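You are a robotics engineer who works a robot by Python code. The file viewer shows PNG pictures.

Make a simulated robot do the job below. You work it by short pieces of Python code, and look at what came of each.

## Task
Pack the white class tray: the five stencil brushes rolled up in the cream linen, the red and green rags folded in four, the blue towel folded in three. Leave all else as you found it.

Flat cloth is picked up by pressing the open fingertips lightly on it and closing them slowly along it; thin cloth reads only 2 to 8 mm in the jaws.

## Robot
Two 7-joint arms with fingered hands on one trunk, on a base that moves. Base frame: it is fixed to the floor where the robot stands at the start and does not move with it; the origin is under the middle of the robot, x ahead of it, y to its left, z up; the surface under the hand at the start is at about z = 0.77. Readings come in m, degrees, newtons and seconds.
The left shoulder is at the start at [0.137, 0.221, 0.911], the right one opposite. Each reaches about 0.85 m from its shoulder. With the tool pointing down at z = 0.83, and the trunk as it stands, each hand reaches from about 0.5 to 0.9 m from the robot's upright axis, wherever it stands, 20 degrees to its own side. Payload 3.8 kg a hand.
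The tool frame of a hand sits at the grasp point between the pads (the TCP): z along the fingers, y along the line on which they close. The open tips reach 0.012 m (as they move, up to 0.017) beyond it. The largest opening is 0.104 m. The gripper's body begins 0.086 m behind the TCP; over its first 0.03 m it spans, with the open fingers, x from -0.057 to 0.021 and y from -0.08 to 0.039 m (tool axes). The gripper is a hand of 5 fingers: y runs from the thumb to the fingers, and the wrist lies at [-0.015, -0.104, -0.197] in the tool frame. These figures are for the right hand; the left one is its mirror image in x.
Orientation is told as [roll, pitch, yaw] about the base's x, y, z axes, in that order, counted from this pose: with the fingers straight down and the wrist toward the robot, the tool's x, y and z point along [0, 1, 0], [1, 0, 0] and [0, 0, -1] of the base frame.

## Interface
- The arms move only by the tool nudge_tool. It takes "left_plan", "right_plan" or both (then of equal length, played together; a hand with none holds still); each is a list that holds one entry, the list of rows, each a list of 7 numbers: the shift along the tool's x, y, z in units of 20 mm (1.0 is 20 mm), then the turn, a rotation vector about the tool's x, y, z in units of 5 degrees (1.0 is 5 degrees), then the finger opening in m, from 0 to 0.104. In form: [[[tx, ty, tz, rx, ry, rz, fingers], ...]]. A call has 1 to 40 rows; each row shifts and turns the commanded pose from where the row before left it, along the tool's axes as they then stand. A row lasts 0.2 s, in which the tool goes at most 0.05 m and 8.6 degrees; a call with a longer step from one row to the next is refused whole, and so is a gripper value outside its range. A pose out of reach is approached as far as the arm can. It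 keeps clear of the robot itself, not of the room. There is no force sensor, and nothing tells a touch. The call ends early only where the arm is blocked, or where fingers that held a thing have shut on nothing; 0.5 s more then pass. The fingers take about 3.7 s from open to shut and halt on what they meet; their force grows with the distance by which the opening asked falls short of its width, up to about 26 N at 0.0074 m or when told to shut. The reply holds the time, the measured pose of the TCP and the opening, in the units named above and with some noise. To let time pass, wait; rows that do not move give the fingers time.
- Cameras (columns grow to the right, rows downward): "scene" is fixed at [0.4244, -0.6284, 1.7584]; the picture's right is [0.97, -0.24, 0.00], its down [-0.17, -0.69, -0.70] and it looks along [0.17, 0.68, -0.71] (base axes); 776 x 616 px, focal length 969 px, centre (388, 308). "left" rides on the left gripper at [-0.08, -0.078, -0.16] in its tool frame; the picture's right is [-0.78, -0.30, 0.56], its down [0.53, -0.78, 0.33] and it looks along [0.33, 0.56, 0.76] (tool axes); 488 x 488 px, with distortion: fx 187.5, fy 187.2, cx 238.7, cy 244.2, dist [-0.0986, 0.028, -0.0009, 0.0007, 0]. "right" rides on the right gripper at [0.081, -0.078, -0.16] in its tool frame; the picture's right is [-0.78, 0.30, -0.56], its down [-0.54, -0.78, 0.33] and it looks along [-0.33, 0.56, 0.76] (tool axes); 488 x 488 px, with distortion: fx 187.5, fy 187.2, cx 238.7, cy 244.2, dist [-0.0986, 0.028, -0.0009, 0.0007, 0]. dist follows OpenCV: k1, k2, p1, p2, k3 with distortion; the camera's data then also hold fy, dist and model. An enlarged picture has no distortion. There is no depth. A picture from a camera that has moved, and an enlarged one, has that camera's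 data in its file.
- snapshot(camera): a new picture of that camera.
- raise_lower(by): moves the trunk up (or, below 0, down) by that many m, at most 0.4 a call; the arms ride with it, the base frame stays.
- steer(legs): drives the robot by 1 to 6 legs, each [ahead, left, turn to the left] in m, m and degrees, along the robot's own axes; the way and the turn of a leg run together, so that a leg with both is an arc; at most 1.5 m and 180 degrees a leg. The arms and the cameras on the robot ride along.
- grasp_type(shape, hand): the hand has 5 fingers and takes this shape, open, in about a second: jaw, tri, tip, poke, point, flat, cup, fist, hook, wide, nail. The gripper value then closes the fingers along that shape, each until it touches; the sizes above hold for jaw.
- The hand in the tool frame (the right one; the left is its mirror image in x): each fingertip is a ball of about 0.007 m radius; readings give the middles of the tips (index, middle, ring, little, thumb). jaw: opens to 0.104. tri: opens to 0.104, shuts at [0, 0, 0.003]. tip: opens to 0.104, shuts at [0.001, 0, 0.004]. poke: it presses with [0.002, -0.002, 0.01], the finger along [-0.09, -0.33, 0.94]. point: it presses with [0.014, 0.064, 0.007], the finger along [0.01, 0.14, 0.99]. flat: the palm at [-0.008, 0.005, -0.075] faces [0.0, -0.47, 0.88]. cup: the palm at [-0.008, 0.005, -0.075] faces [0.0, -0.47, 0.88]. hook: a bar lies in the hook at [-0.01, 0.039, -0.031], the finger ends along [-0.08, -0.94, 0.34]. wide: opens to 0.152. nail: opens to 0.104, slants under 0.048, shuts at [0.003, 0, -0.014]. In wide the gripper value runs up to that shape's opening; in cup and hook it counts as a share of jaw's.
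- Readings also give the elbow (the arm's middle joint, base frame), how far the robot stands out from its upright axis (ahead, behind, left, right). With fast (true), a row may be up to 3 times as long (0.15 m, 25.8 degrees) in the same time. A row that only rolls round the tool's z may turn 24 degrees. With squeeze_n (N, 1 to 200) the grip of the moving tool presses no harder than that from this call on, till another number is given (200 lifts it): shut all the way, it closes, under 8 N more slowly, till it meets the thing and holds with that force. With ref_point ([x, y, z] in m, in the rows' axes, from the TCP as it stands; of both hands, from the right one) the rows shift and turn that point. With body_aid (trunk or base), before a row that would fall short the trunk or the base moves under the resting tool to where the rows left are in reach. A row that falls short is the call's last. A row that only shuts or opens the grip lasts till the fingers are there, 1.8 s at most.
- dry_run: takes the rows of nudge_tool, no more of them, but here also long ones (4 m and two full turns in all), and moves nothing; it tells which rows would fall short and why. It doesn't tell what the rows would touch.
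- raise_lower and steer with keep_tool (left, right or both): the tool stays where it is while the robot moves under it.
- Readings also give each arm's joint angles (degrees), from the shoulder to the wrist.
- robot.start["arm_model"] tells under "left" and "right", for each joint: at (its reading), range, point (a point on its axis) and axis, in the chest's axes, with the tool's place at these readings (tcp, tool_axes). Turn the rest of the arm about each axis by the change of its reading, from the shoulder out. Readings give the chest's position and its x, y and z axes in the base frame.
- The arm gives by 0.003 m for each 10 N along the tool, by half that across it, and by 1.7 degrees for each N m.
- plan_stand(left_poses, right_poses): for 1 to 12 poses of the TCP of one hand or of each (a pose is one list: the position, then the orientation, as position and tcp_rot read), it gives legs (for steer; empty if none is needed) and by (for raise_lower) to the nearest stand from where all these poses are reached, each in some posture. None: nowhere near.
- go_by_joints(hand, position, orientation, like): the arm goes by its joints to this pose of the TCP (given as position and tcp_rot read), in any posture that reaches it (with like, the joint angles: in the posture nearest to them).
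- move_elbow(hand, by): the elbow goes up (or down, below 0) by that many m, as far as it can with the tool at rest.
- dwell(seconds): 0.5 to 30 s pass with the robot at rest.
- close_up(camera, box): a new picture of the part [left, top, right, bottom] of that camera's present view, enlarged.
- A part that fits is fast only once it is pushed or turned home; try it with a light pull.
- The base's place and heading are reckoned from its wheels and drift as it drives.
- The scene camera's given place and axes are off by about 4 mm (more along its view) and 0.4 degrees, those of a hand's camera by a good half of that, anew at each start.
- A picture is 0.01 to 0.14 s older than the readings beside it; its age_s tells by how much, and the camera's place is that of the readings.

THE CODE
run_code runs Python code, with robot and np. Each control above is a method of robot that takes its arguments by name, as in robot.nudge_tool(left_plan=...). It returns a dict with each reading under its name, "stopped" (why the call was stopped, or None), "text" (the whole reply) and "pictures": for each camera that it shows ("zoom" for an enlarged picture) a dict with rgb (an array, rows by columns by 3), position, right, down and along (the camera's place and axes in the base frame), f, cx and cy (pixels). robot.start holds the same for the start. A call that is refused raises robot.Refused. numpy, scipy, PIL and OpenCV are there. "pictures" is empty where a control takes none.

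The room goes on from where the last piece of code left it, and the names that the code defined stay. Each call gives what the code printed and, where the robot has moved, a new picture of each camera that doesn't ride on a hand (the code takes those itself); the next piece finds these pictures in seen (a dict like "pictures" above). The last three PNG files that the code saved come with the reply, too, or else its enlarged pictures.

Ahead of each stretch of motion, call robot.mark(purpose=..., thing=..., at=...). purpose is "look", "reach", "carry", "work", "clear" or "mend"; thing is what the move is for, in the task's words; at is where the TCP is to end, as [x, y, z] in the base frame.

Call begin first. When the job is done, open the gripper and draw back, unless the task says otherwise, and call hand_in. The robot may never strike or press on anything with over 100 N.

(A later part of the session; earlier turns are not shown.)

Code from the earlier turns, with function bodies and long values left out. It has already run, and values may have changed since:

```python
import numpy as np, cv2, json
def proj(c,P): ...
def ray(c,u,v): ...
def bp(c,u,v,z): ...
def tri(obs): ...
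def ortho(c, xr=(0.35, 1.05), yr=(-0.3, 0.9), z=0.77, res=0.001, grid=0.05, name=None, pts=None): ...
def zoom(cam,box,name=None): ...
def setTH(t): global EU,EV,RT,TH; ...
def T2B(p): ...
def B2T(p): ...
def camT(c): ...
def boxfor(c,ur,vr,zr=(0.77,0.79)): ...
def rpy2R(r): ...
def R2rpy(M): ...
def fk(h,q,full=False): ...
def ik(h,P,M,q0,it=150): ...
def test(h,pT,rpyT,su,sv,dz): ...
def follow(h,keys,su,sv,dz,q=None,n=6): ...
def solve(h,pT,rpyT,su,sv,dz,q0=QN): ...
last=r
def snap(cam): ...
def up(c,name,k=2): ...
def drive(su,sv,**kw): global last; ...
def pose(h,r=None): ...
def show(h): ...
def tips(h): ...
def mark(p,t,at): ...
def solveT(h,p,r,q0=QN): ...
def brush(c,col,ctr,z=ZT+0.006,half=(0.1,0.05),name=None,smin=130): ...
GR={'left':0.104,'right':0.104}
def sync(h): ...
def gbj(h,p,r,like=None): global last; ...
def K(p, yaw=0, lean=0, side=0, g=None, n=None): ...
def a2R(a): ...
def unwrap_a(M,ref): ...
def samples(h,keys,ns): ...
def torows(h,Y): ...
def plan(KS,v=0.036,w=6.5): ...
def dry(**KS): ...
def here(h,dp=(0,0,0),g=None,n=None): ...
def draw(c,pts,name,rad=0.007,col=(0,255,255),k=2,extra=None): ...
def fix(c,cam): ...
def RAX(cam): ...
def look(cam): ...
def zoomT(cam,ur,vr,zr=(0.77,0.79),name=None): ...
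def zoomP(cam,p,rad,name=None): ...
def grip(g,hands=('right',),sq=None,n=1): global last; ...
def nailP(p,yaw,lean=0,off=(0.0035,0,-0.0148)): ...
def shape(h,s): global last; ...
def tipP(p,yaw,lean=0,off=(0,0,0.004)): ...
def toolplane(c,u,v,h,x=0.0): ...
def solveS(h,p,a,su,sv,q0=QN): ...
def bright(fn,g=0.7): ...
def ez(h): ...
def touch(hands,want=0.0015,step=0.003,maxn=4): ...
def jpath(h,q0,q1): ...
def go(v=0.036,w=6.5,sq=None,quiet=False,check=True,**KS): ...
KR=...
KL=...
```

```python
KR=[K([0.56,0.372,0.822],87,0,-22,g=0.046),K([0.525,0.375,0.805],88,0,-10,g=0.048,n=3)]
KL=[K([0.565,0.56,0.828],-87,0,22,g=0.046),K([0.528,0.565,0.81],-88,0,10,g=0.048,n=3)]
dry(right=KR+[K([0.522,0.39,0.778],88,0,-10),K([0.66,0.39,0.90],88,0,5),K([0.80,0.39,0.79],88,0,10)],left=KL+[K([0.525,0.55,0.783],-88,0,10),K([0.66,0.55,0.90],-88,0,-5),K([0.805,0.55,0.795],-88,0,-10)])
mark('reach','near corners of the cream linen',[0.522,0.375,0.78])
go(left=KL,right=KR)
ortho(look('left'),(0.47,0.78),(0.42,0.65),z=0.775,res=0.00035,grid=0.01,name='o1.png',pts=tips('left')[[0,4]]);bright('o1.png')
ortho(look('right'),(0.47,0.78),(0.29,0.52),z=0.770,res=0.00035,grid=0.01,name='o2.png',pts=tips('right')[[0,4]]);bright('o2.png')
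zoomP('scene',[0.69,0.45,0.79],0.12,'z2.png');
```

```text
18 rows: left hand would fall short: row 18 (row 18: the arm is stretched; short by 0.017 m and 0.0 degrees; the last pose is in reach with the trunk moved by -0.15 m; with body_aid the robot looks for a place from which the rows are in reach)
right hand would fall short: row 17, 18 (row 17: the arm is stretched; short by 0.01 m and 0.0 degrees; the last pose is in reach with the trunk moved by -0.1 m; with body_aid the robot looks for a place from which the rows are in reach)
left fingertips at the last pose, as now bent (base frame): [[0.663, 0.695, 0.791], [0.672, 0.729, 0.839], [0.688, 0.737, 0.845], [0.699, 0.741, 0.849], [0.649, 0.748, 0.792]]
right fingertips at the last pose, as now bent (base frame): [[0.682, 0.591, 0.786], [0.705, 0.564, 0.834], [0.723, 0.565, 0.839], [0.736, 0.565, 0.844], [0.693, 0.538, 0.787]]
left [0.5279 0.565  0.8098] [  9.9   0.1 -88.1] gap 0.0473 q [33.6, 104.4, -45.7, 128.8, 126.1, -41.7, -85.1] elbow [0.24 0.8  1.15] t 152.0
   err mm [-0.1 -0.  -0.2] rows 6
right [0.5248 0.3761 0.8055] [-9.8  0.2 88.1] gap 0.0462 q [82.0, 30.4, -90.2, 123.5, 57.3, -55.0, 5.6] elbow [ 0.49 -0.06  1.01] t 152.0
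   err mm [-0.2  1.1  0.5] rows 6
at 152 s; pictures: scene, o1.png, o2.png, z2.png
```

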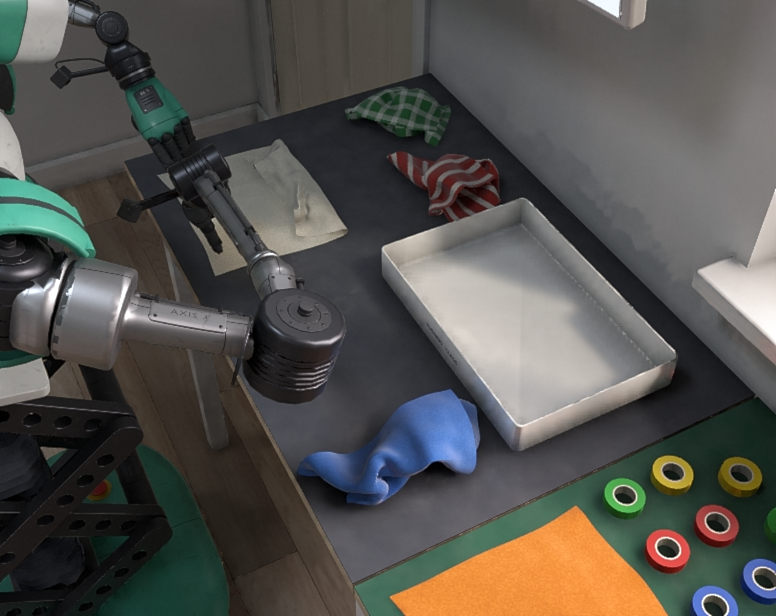

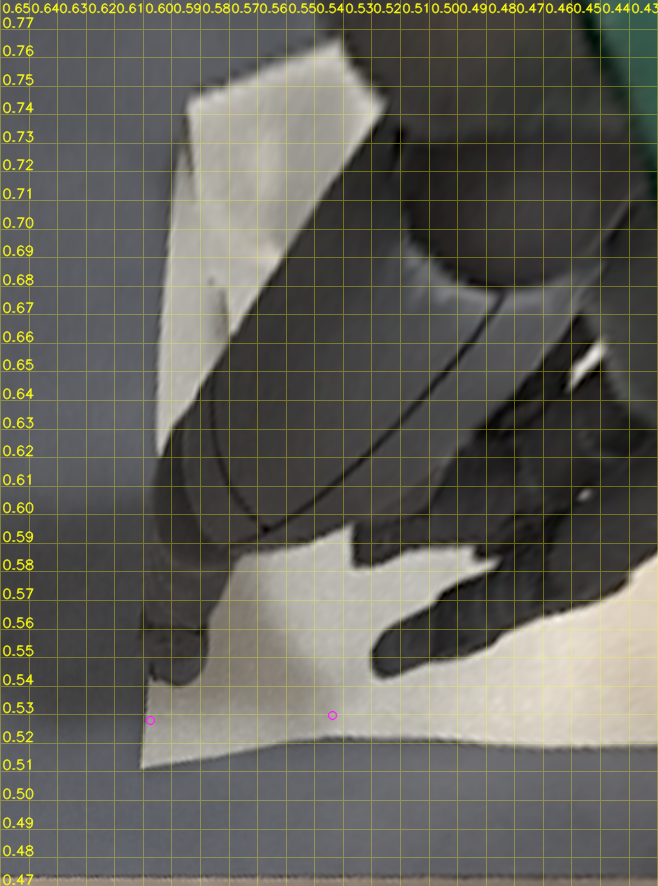

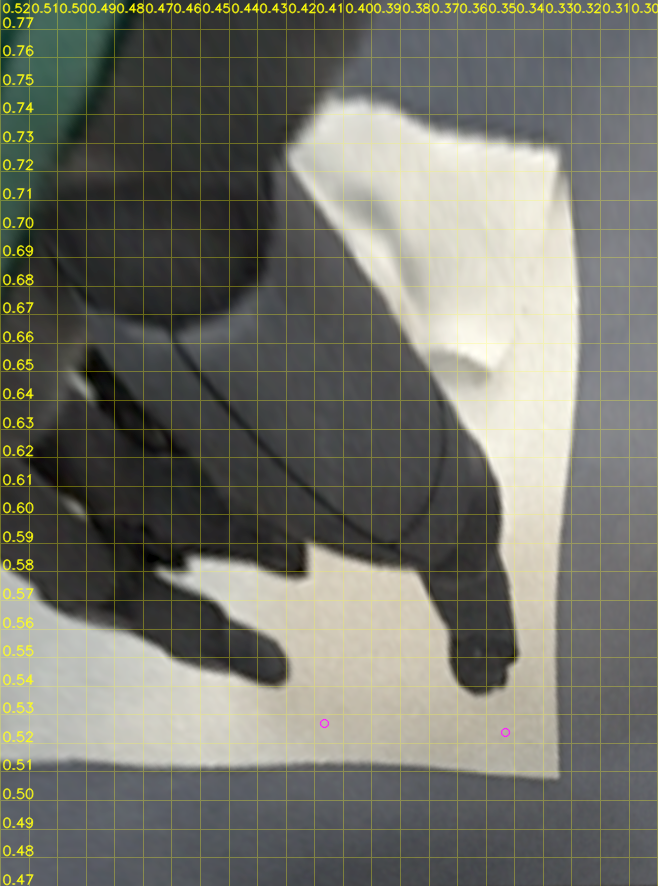

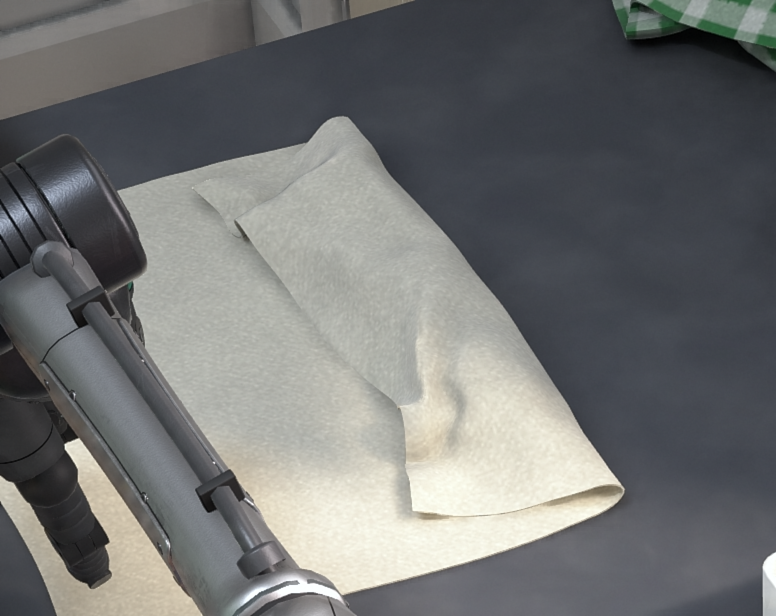

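```python
def views(pl,pr,ps,rad=0.06,rs=0.12):
    if pl is not None: zoomP('left',pl,rad,'z0.png');bright('z0.png')
    if pr is not None: zoomP('right',pr,rad,'z1.png');bright('z1.png')
    if ps is not None: zoomP('scene',ps,rs,'z2.png')
def mid(h): return tips(h)[[0,4]].mean(0)
def tipgap(h):
    f=np.array(last[h+'_fingertips']);return round(float(np.linalg.norm(f[0]-f[4])),4)
go(left=[K([0.528,0.561,0.7815],-85,0,10,n=3)],right=[K([0.520,0.365,0.7765],88,0,-10,n=3)])
touch(('left','right'),want=0.003)
mark('work','near corners of the cream linen',[0.52,0.381,0.778])
go(sq=12,left=[here('left',(0,-0.016,0),g=0.0,n=13)],right=[here('right',(0,0.016,0),g=0.0,n=13)])
print(tipgap('left'),tipgap('right'));views(mid('left'),mid('right'),[0.6,0.45,0.78],rs=0.16)
```

```text
left [0.5277 0.5606 0.7847] [ 10.1   0.  -85.1] gap 0.0473 q [30.7, 101.8, -46.9, 128.4, 121.4, -37.0, -81.8] elbow [0.24 0.8  1.14] t 153.1
   err mm [-0.3 -0.4  3.2] rows 3
right [0.519 0.366 0.779] [-10.    0.1  88.2] gap 0.0462 q [78.9, 32.4, -92.3, 123.7, 53.2, -52.6, 5.0] elbow [ 0.48 -0.07  1.  ] t 153.1
   err mm [-1.   1.   2.5] rows 3
left touch z [0.5277 0.5606 0.7847] e 3.2
right touch z [0.519 0.366 0.779] e 2.5
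left [0.5288 0.5449 0.7838] [ 10.2   0.1 -85. ] gap 0.0099 q [29.6, 100.0, -45.1, 130.0, 116.1, -36.5, -76.0] elbow [0.25 0.8  1.13] t 157.0
   err mm [ 0.8 -0.1  2.3] rows 13
right [0.5199 0.3822 0.7775] [-9.9  0.1 88.1] gap 0.0116 q [78.6, 29.0, -92.2, 121.5, 52.5, -53.4, 6.1] elbow [ 0.49 -0.05  0.99] t 157.0
   err mm [-0.1  1.2  1. ] rows 13
0.0126 0.0155
at 160 s; pictures: scene, z0.png, z1.png, z2.png
```

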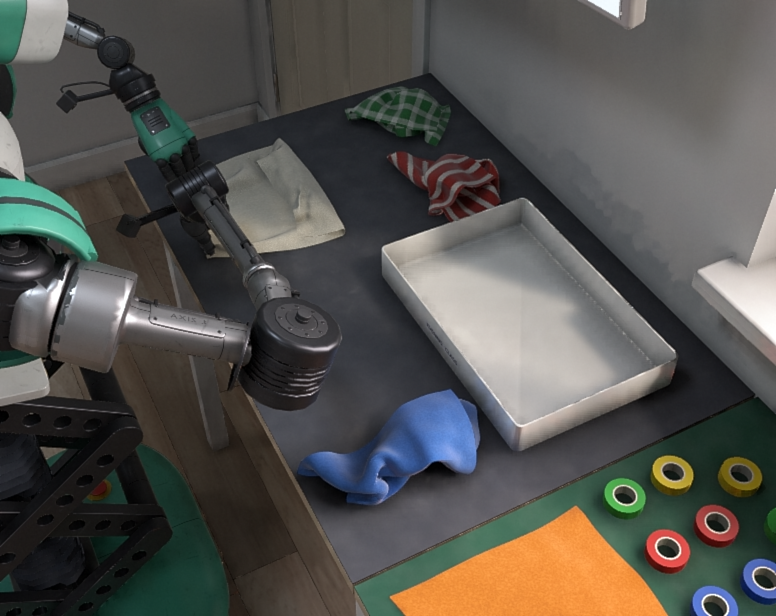

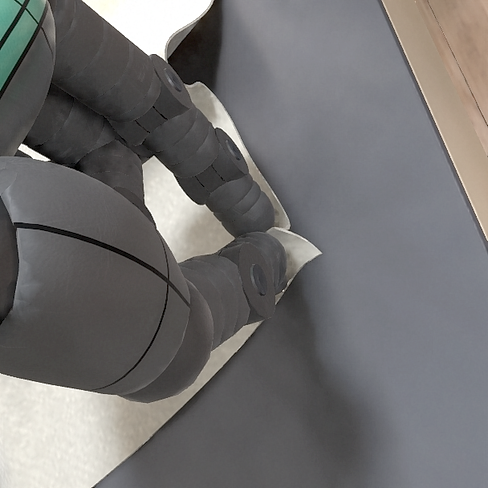

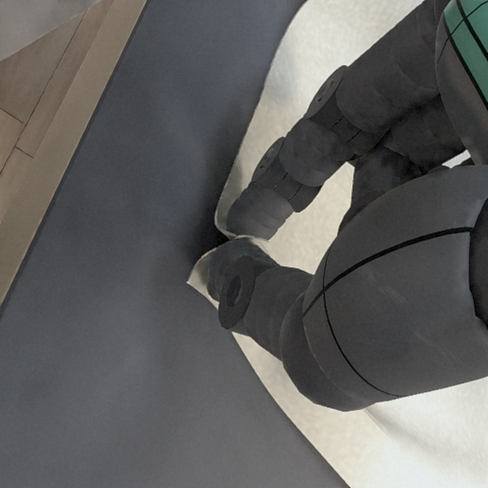

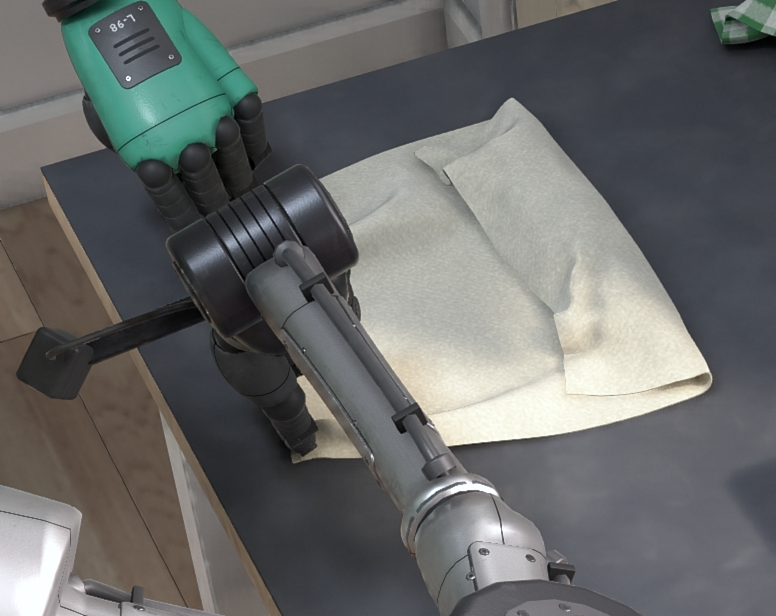

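```python
mark('work','cream linen over the brushes',[0.79,0.377,0.80])
pts=[(0.528,0.805,-10),(0.585,0.868,-3),(0.675,0.895,8),(0.745,0.862,6),(0.79,0.808,-1)]
KR=[K([u,0.378,z],88,0,s,n=n) for (u,z,s),n in zip(pts,(3,4,4,4,4))]
KL=[K([u+0.006,0.548,z+0.005],-86,0,-s,n=n) for (u,z,s),n in zip(pts,(3,4,4,4,4))]
go(left=KL,right=KR)
print(tipgap('left'),tipgap('right'));views([0.75,0.5,0.78],[0.75,0.42,0.78],[0.74,0.44,0.79],rad=0.12,rs=0.13)
```

```text
STOPPED stopped in row 13 (left hand): the held thing left the tool; the commanded pose is now the measured one
left [0.7167 0.548  0.8897] [ -7.5   0.1 -86.2] gap 0.0 q [69.2, 45.6, -39.1, 73.7, 98.0, -99.1, -61.2] elbow [0.44 0.7  1.  ] t 163.9
right [0.7101 0.3792 0.8846] [ 7.6  0.1 88. ] gap 0.0061 q [89.7, 12.3, -74.7, 67.3, 101.8, -71.0, -35.8] elbow [0.53 0.03 1.05] t 163.9
Traceback (most recent call last):
  File "code58", line 6, in <module>
    go(left=KL,right=KR)
    ~~^^^^^^^^^^^^^^^^^^
  File "code49", line 10, in go
    _go(v=v,w=w,sq=sq,quiet=quiet,**KS)
    ~~~^^^^^^^^^^^^^^^^^^^^^^^^^^^^^^^^
  File "code13", line 64, in go
    raise RuntimeError('stopped')
RuntimeError: stopped
at 164 s; pictures: scene
```

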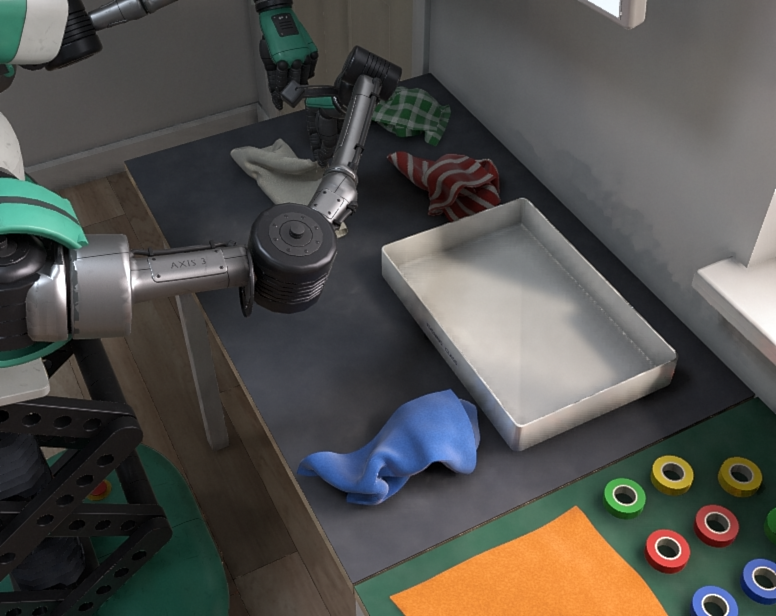

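```python
GR['left']=GR['right']=0.0
print(tipgap('left'),tipgap('right'),last['left_fingertips'])
views([0.66,0.52,0.80],[0.66,0.44,0.81],[0.66,0.50,0.80],rad=0.14,rs=0.13)
```

```text
0.0109 0.0134 [[-0.0022, 0.0056, 0.0045], [0.0094, -0.0039, -0.0517], [0.0246, -0.0071, -0.0587], [0.0361, -0.0078, -0.0653], [0.0002, -0.0048, 0.0024]]
at 164 s; pictures: z0.png, z1.png, z2.png
```

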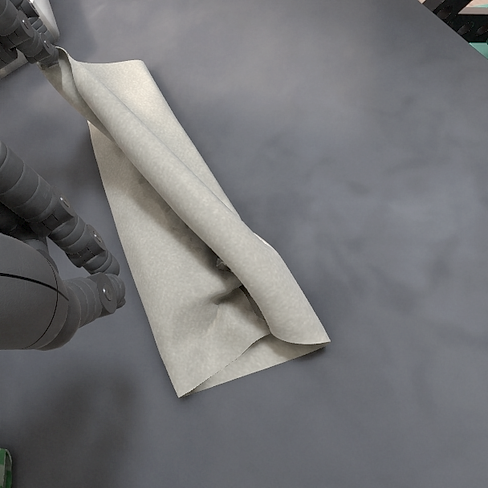

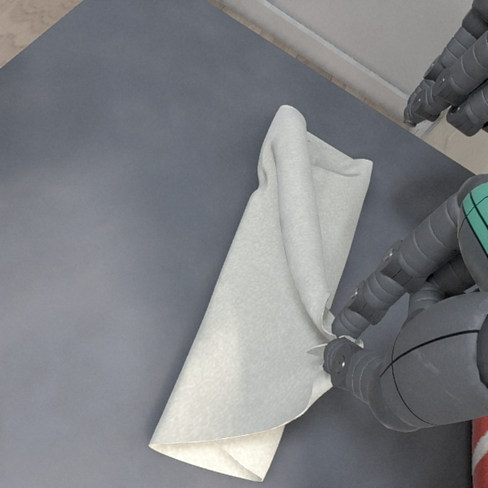

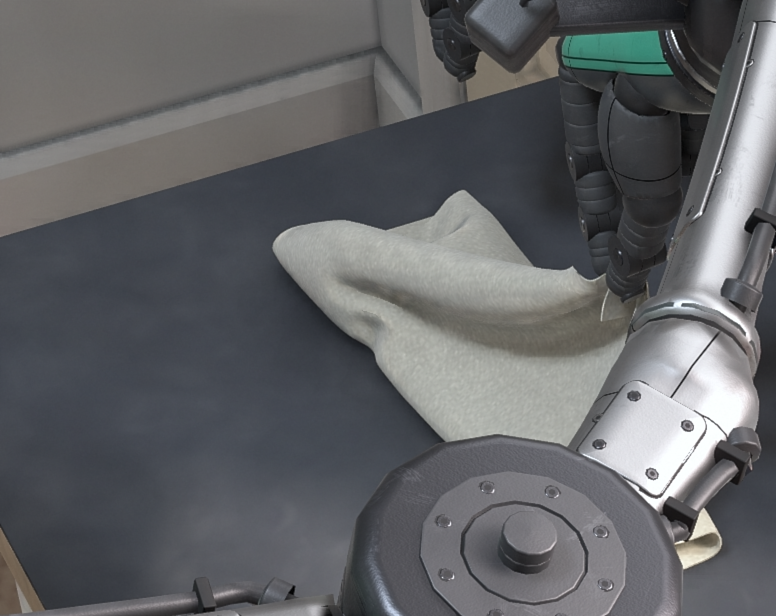

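```python
zl=zoomP('left',[0.675,0.535,0.795],0.06,'z0.png');up(zl,'z0.png');bright('z0.png')
zr=zoomP('right',[0.68,0.52,0.80],0.09,'z1.png');up(zr,'z1.png');bright('z1.png')
ortho(look('left'),(0.58,0.80),(0.36,0.64),z=0.79,res=0.0003,grid=0.02,name='o1.png');bright('o1.png')
print(zl['position'],zr['position'])
```

```text
[0.65018292 0.62195417 1.05659425] [0.64743612 0.30164043 1.05292808]
at 164 s; pictures: z0.png, z1.png, o1.png
```

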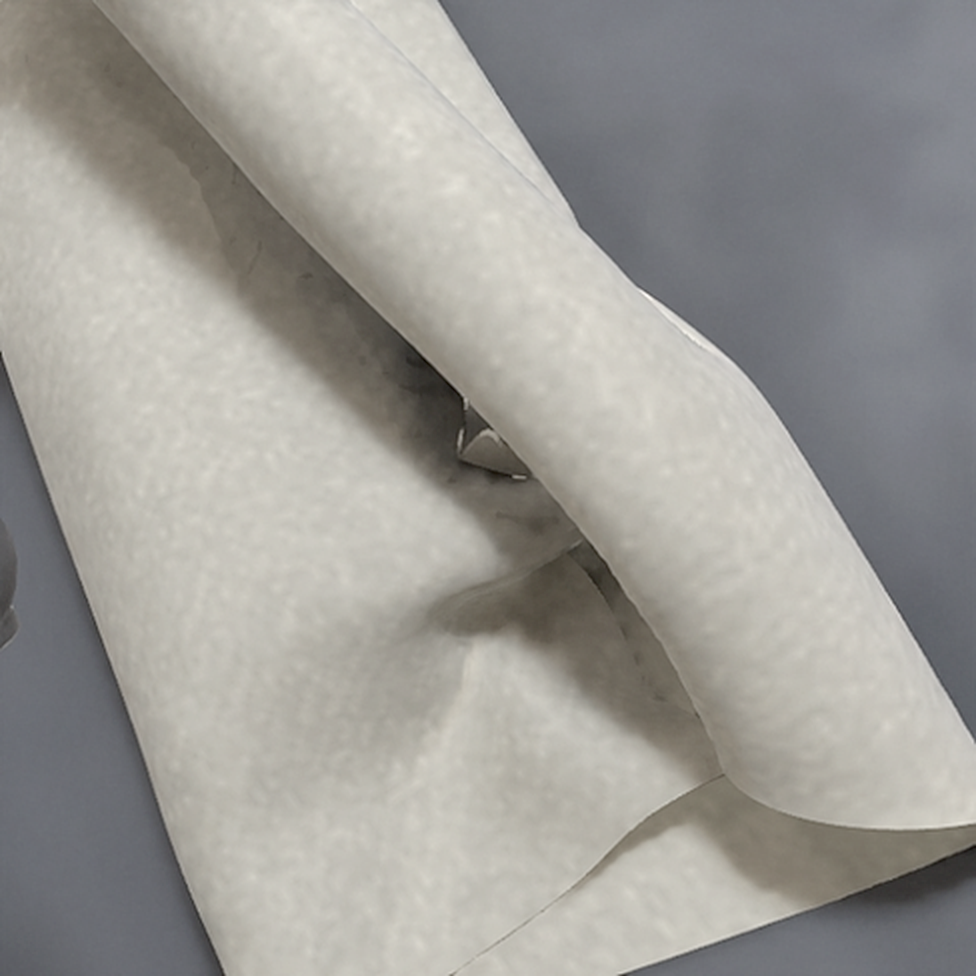

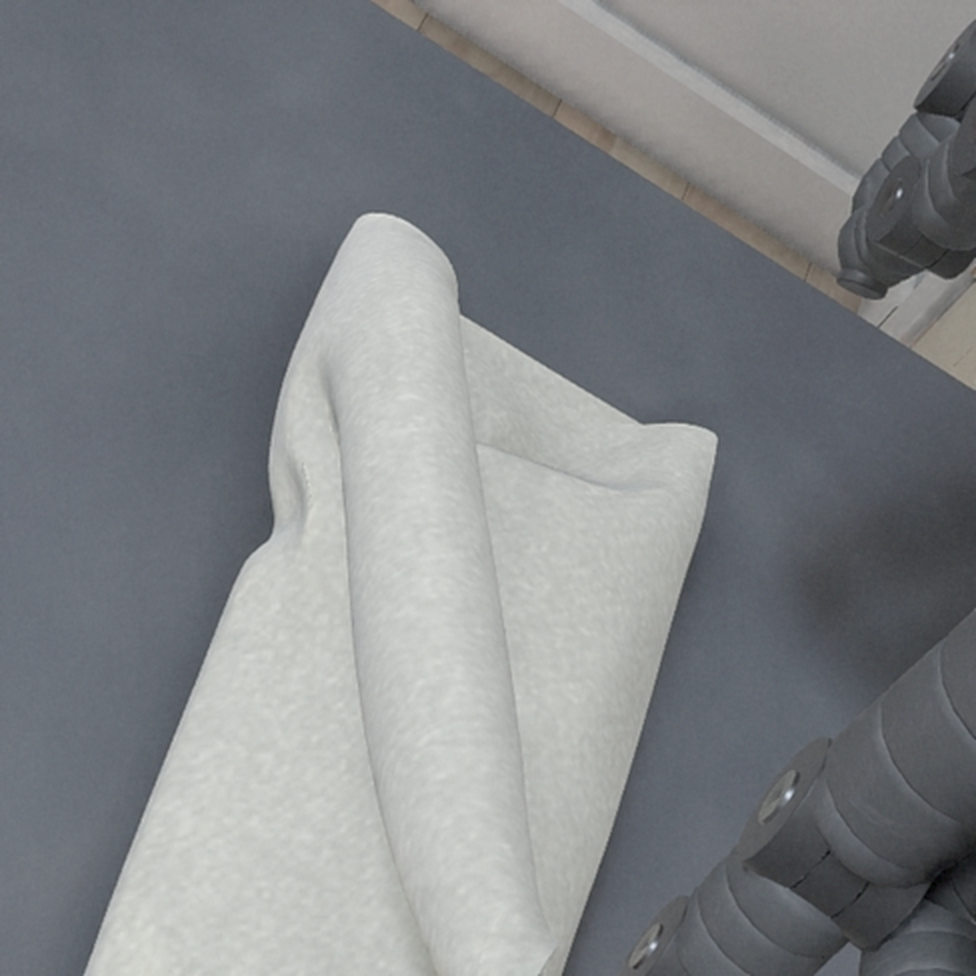

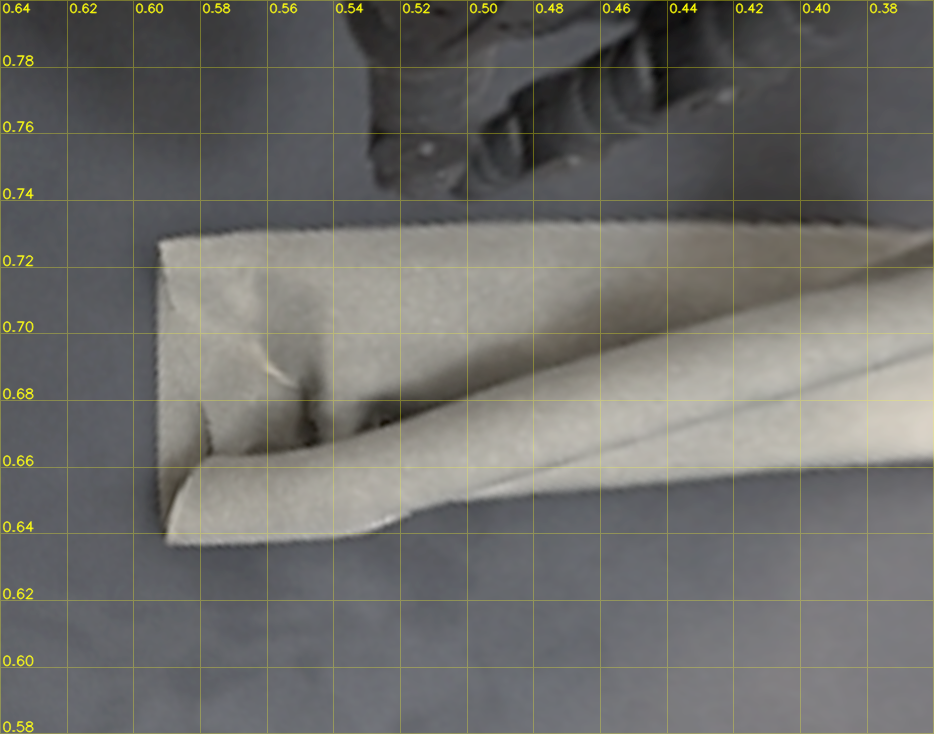

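```python
mark('mend','cream linen',[0.59,0.372,0.86])
go(right=[K([0.665,0.376,0.885],88,0,3,n=3),K([0.585,0.372,0.858],88,0,-5,n=5)])
zl=zoomP('left',[0.65,0.50,0.80],0.11,'z0.png');up(zl,'z0.png');bright('z0.png')
zs=zoomP('scene',[0.66,0.50,0.80],0.11,'z2.png')
ortho(look('left'),(0.55,0.77),(0.36,0.64),z=0.795,res=0.0003,grid=0.02,name='o1.png');bright('o1.png')
```

```text
right [0.5848 0.3712 0.8581] [-4.5 -0.1 88. ] gap 0.002 q [86.6, 29.4, -82.1, 111.9, 78.9, -57.9, -8.6] elbow [ 0.5  -0.05  1.03] t 166.6
   err mm [-0.2 -0.8  0.1] rows 8
at 167 s; pictures: scene, z0.png, z2.png, o1.png
```

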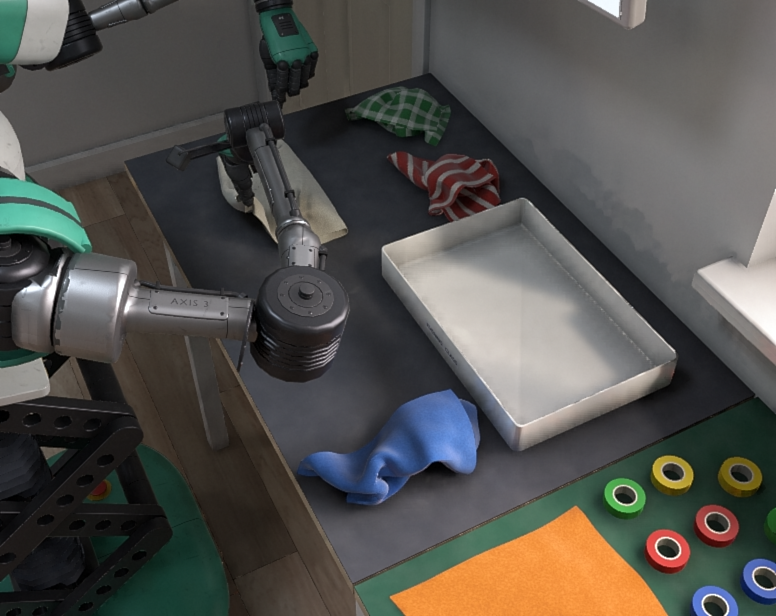

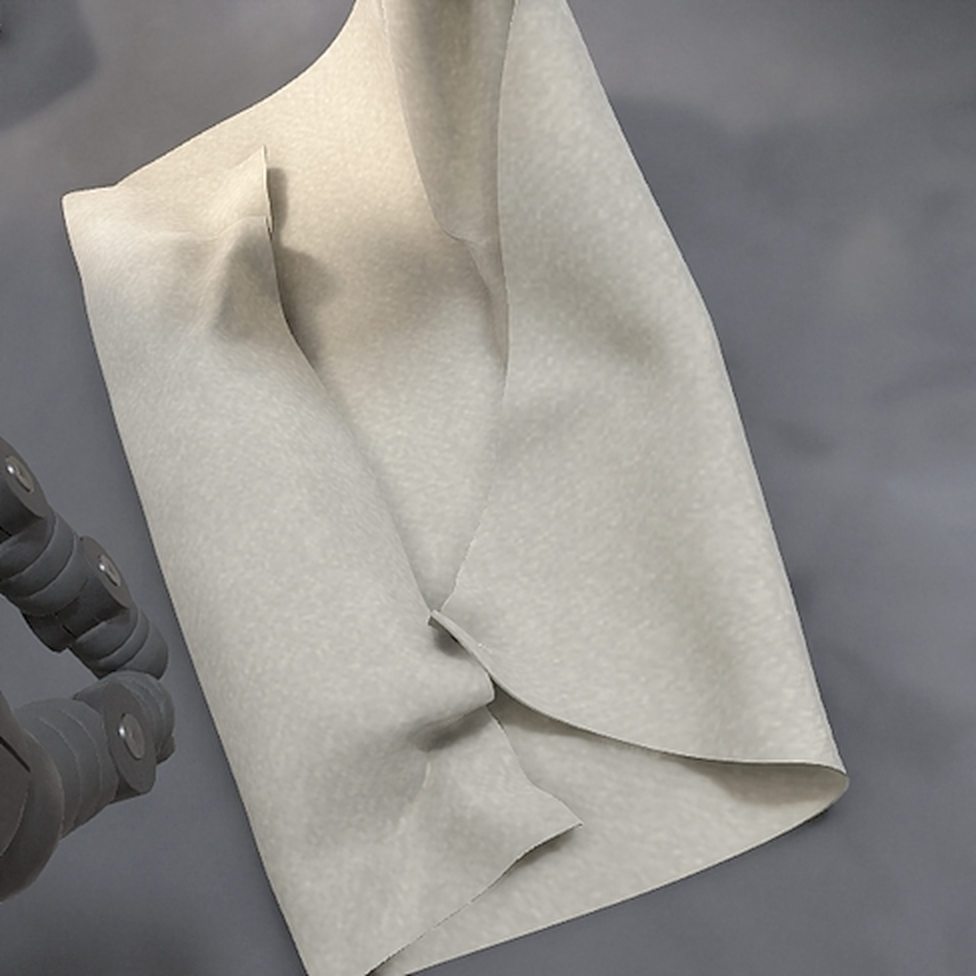

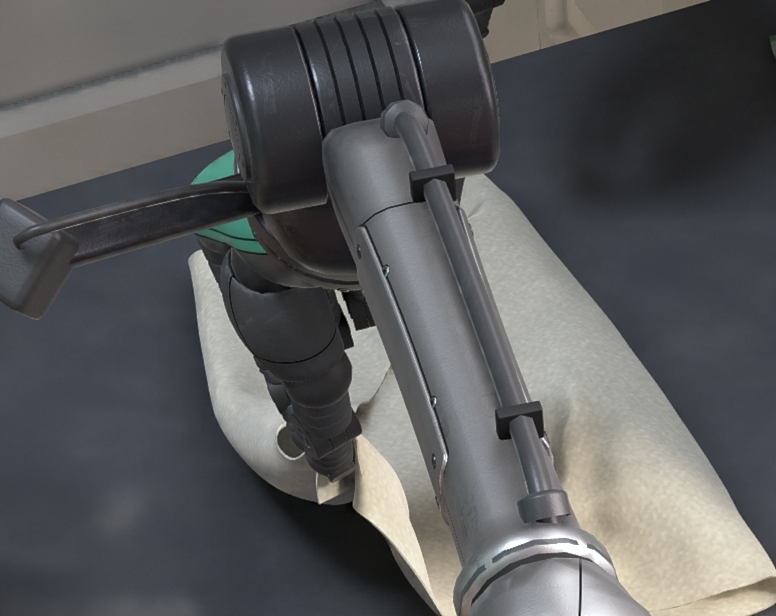

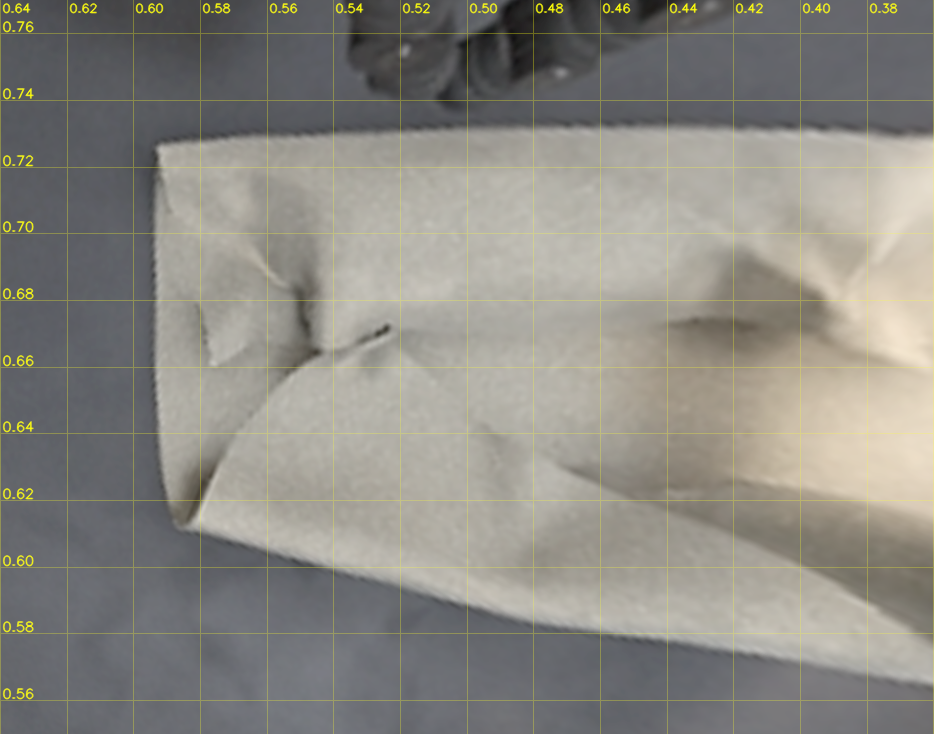

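```python
zl0=zl
mark('mend','left corner of the cream linen',[0.643,0.54,0.79])
shape('left','tri')
go(left=[K([0.66,0.553,0.865],-88,-12,0,g=0.07,n=5),K([0.643,0.548,0.845],-88,-20,5,g=0.056,n=4)])
print(last['left_fingertips'])
zl=zoomP('left',[0.65,0.54,0.80],0.08,'z0.png');up(zl,'z0.png');bright('z0.png')
zr=zoomP('right',[0.65,0.52,0.80],0.1,'z1.png');bright('z1.png')
```

```text
left tri None [[-0.0081, 0.058, 0.0043], [0.009, 0.0525, 0.0045], [0.0245, -0.0069, -0.0573], [0.0361, -0.0083, -0.0631], [0.0, -0.0584, 0.0015]]
left [0.6433 0.5477 0.8451] [  5.  -19.8 -88.2] gap 0.0544 q [30.9, 64.1, -18.8, 96.7, 120.1, -75.7, -79.5] elbow [0.31 0.77 0.98] t 170.2
   err mm [ 0.3 -0.3  0.1] rows 9
[[-0.0094, 0.035, 0.0033], [0.0093, 0.0355, 0.004], [0.0244, -0.0073, -0.0561], [0.0367, -0.0073, -0.0624], [0.0004, -0.0341, 0.003]]
at 170 s; pictures: scene, z0.png, z1.png
```

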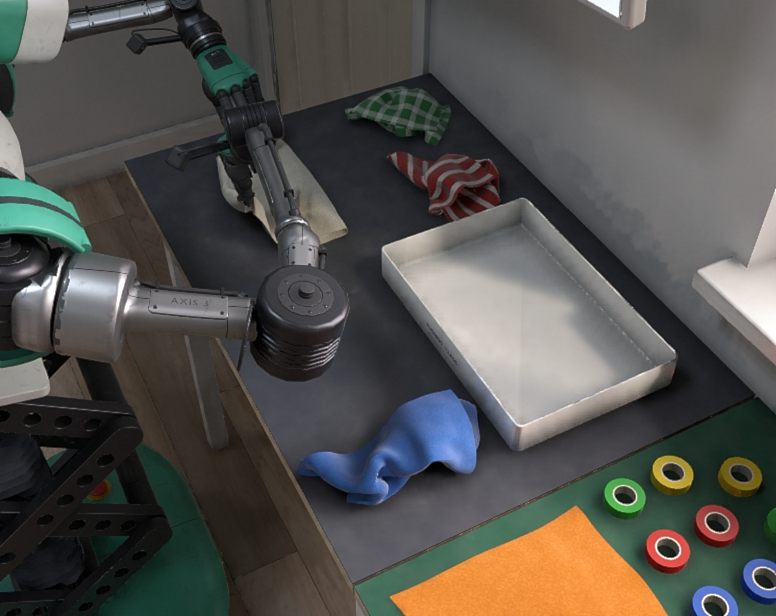

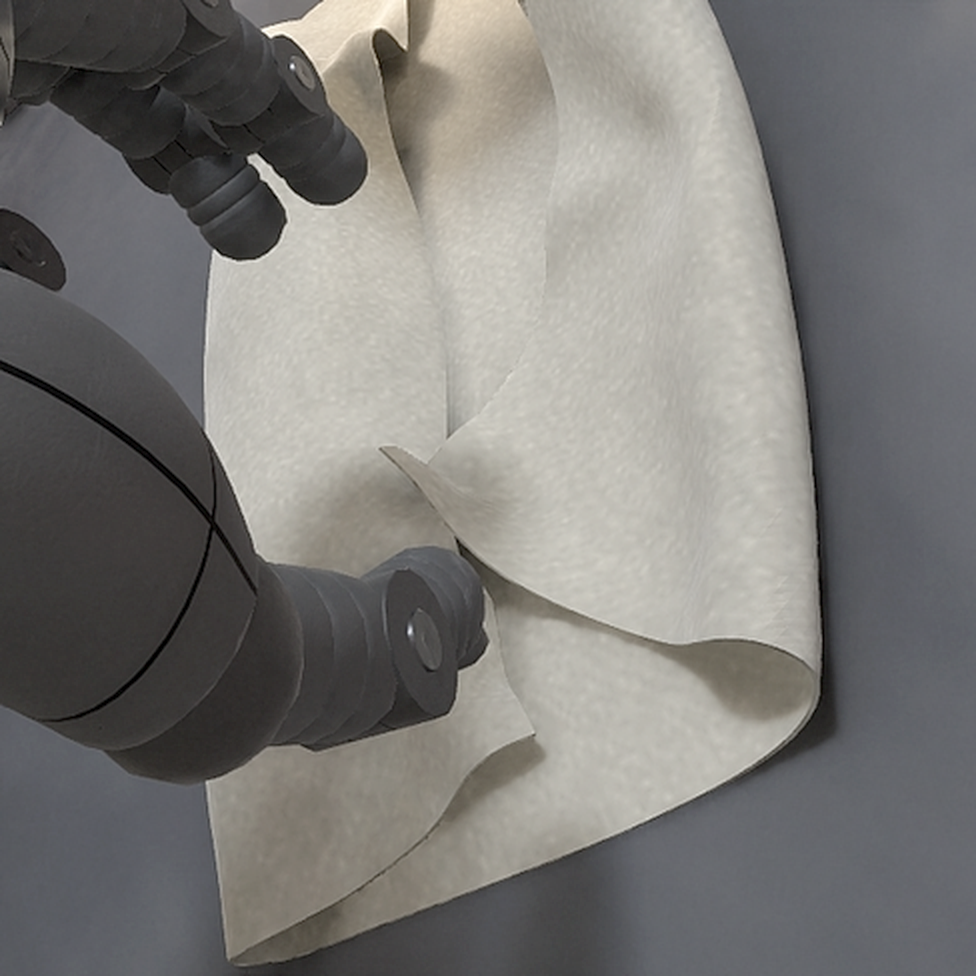

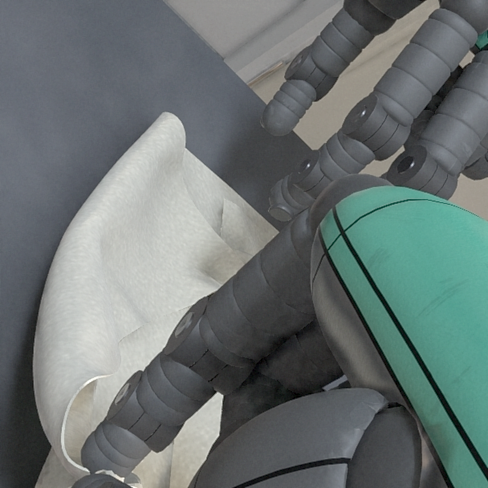

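```python
def curve3d(c1,p1,c2,p2,k1=1,k2=1):
    p2=np.array(p2,float)/k2;s=np.linspace(0,len(p2)-1,400);q=np.stack([np.interp(s,np.arange(len(p2)),p2[:,i]) for i in(0,1)],1)
    for u,v in np.array(p1,float)/k1:
        rs=[tri([(c1,u,v),(c2,a,b)]) for a,b in q];j=int(np.argmin([r[1][0] for r in rs]));print((u*k1,v*k1),rs[j][0].round(4),rs[j][1][0],'at',round(s[j],1))
print('tip',tri([(zl0,436/2,610/2),(zl,381/2,447/2)]),'flapA corner',tri([(zl0,582/2,825/2),(zl,534/2,736/2)]))
curve3d(zl0,[(470,650),(490,678),(530,706),(580,727),(640,746),(700,758),(760,762),(820,765)],zl,[(381,447),(420,488),(455,535),(480,562),(520,584),(580,613),(640,636),(690,645),(740,638),(790,652),(818,680)],2,2)
```

```text
tip (array([0.668858  , 0.52622973, 0.80329809]), array([0.0004, 0.0004])) flapA corner (array([0.66075814, 0.57583891, 0.78062553]), array([0.0001, 0.0001]))
(np.float64(470.0), np.float64(650.0)) [0.6659 0.5349 0.7955] 0.0 at 1.2
(np.float64(490.0), np.float64(678.0)) [0.6648 0.5409 0.7896] 0.0 at 2.0
(np.float64(530.0), np.float64(706.0)) [0.6596 0.5491 0.7859] 0.0 at 3.4
(np.float64(580.0), np.float64(727.0)) [0.6518 0.5562 0.7811] 0.0 at 4.6
(np.float64(640.0), np.float64(746.0)) [0.6422 0.5644 0.78  ] 0.0 at 5.6
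(np.float64(700.0), np.float64(758.0)) [0.6332 0.5734 0.7933] 0.0 at 5.8
(np.float64(760.0), np.float64(762.0)) [0.6264 0.5826 0.8209] 0.0 at 4.7
(np.float64(820.0), np.float64(765.0)) [0.6206 0.5893 0.8399] 0.0 at 3.9
at 170 s; pictures: none, as the robot has not moved
```

```python
go(left=[K([0.653,0.534,0.81],-88,-8,8,n=3),K([0.6535,0.533,0.7905],-88,-4,8,n=3)])
zl=zoomP('left',[0.655,0.535,0.787],0.06,'z1.png');bright('z1.png')
go(sq=20,left=[here('left',(0,0,-0.001),g=0.0,n=11)])
print(last['left_fingertips'])
zl=zoomP('left',[0.655,0.535,0.787],0.06,'z0.png');up(zl,'z0.png');bright('z0.png')
```

```text
left [0.6536 0.5321 0.7897] [  7.9  -4.1 -88. ] gap 0.0551 q [36.7, 61.9, -30.0, 101.5, 100.2, -70.0, -71.8] elbow [0.33 0.76 0.97] t 171.8
   err mm [ 0.1 -0.9 -0.8] rows 6
left [0.6539 0.5322 0.7896] [  7.9  -4.1 -88. ] gap 0.0058 q [36.7, 61.9, -29.9, 101.4, 100.2, -70.0, -71.9] elbow [0.33 0.76 0.97] t 175.1
   err mm [ 0.4 -0.8  0.1] rows 11
[[-0.0082, 0.0081, 0.0022], [0.0086, 0.0045, 0.0002], [0.0251, -0.0039, -0.066], [0.0376, -0.0063, -0.0691], [-0.0014, 0.0047, -0.0027]]
at 176 s; pictures: scene, z1.png, z0.png
```

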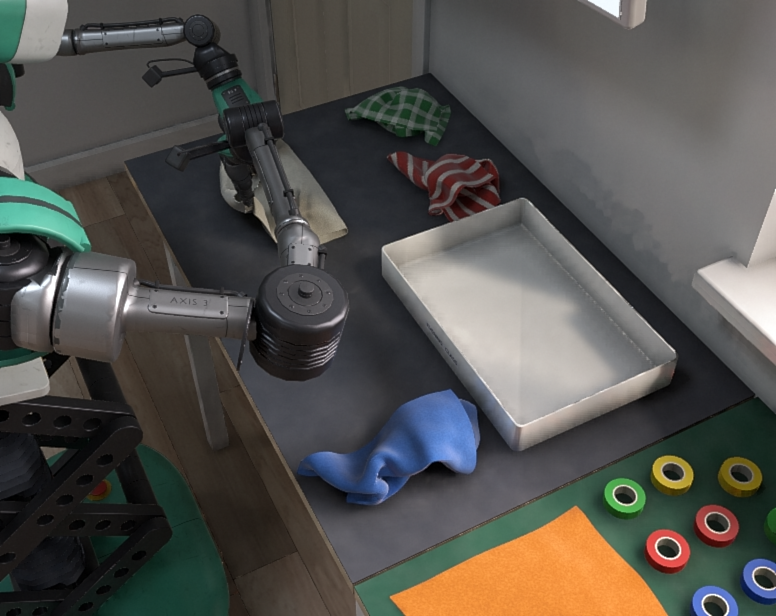

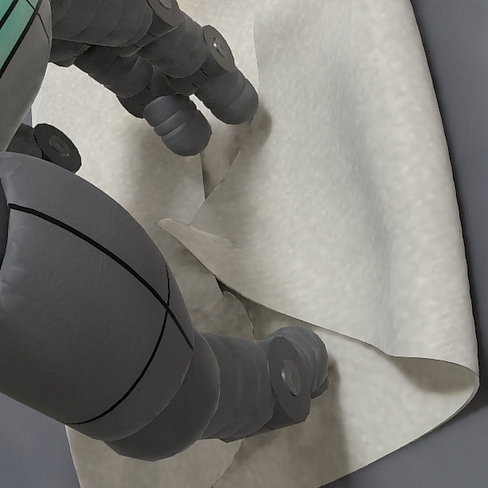

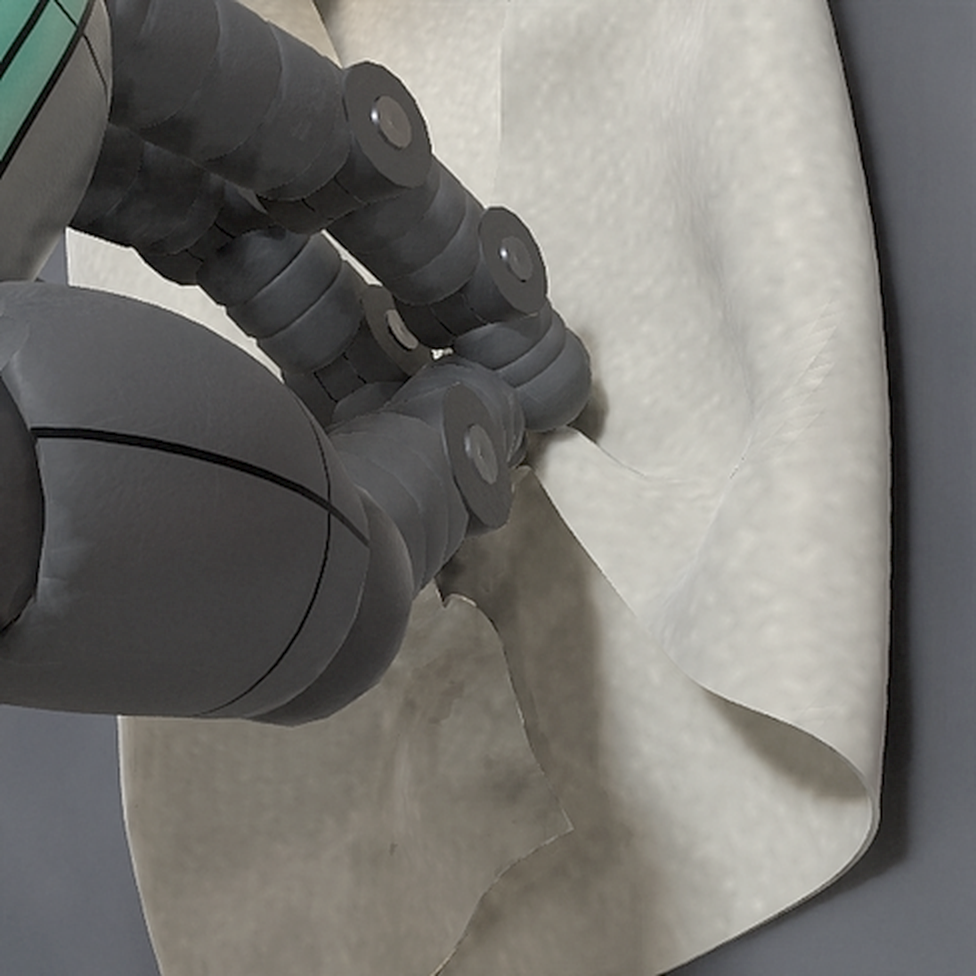

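```python
go(left=[K([0.650,0.540,0.812],-88,-3,8,n=3),K([0.648,0.555,0.842],-88,0,6,n=3)])
print(last['left_fingertips'])
zl=zoomP('left',[0.65,0.54,0.81],0.09,'z0.png');up(zl,'z0.png');bright('z0.png')
zr=zoomP('right',[0.63,0.45,0.83],0.12,'z1.png');bright('z1.png')
```

```text
left [0.6485 0.555  0.8418] [  5.9  -0.1 -87.9] gap 0.0027 q [42.2, 65.0, -28.2, 103.4, 101.3, -78.2, -66.4] elbow [0.33 0.77 0.99] t 177.6
   err mm [ 0.5 -0.  -0.2] rows 6
[[-0.0101, 0.008, 0.0045], [0.0099, 0.0044, 0.0022], [0.0249, -0.0043, -0.0648], [0.0376, -0.0063, -0.0691], [-0.001, 0.001, -0.0012]]
at 178 s; pictures: scene, z0.png, z1.png
```

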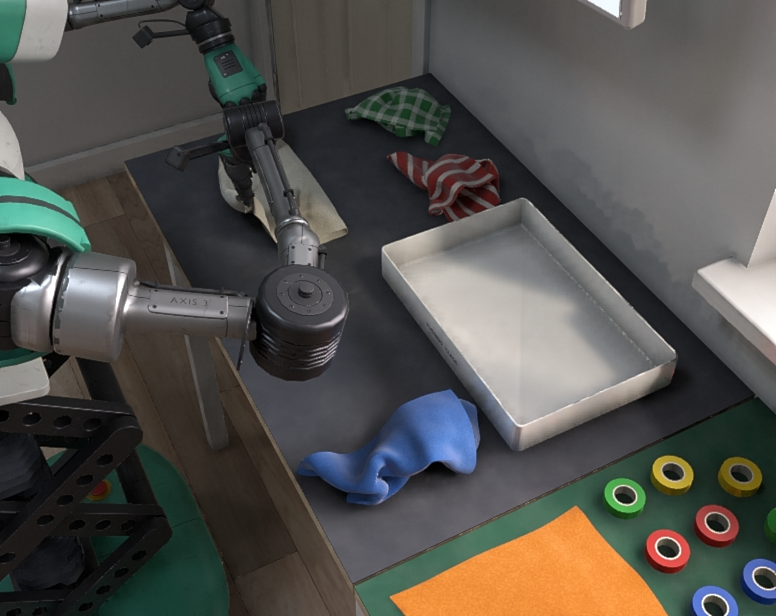

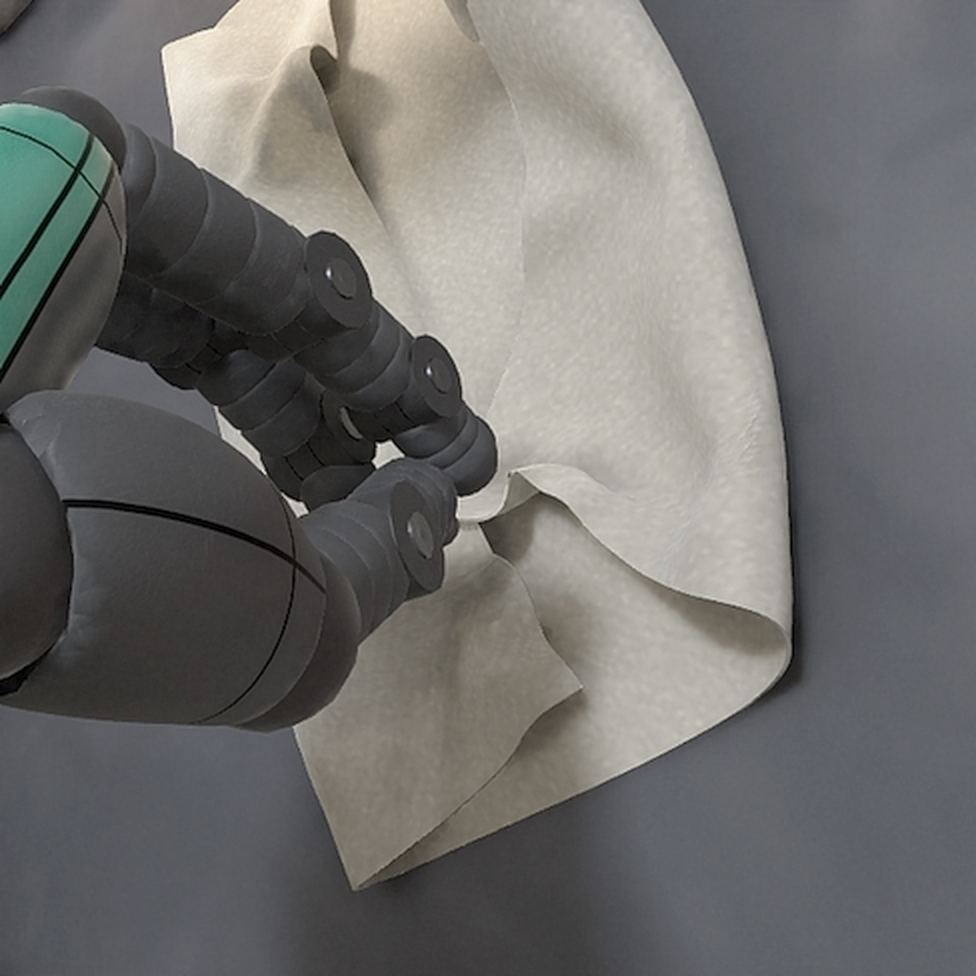

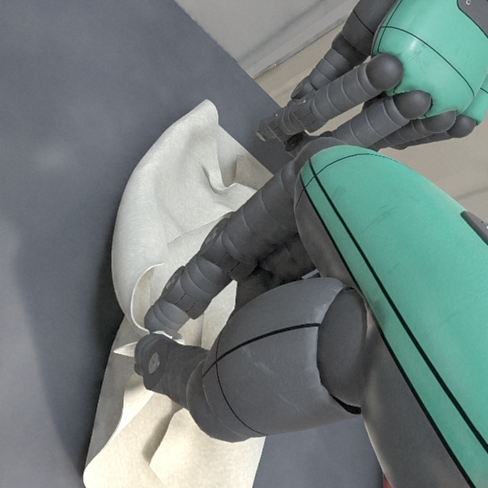

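```python
grip(0.05,hands=('left',))
zl=zoomP('left',[0.655,0.535,0.79],0.055,'z0.png');up(zl,'z0.png');bright('z0.png')
zr=zoomP('right',[0.655,0.535,0.79],0.06,'z1.png');up(zr,'z1.png');bright('z1.png')
```

```text
left gap 0.05 err [ 0.5 -0.4 -0.2] tips [[-0.0087, 0.0318, 0.0041], [0.0, -0.033, 0.003]] None 178.8
at 179 s; pictures: scene, z0.png, z1.png
```

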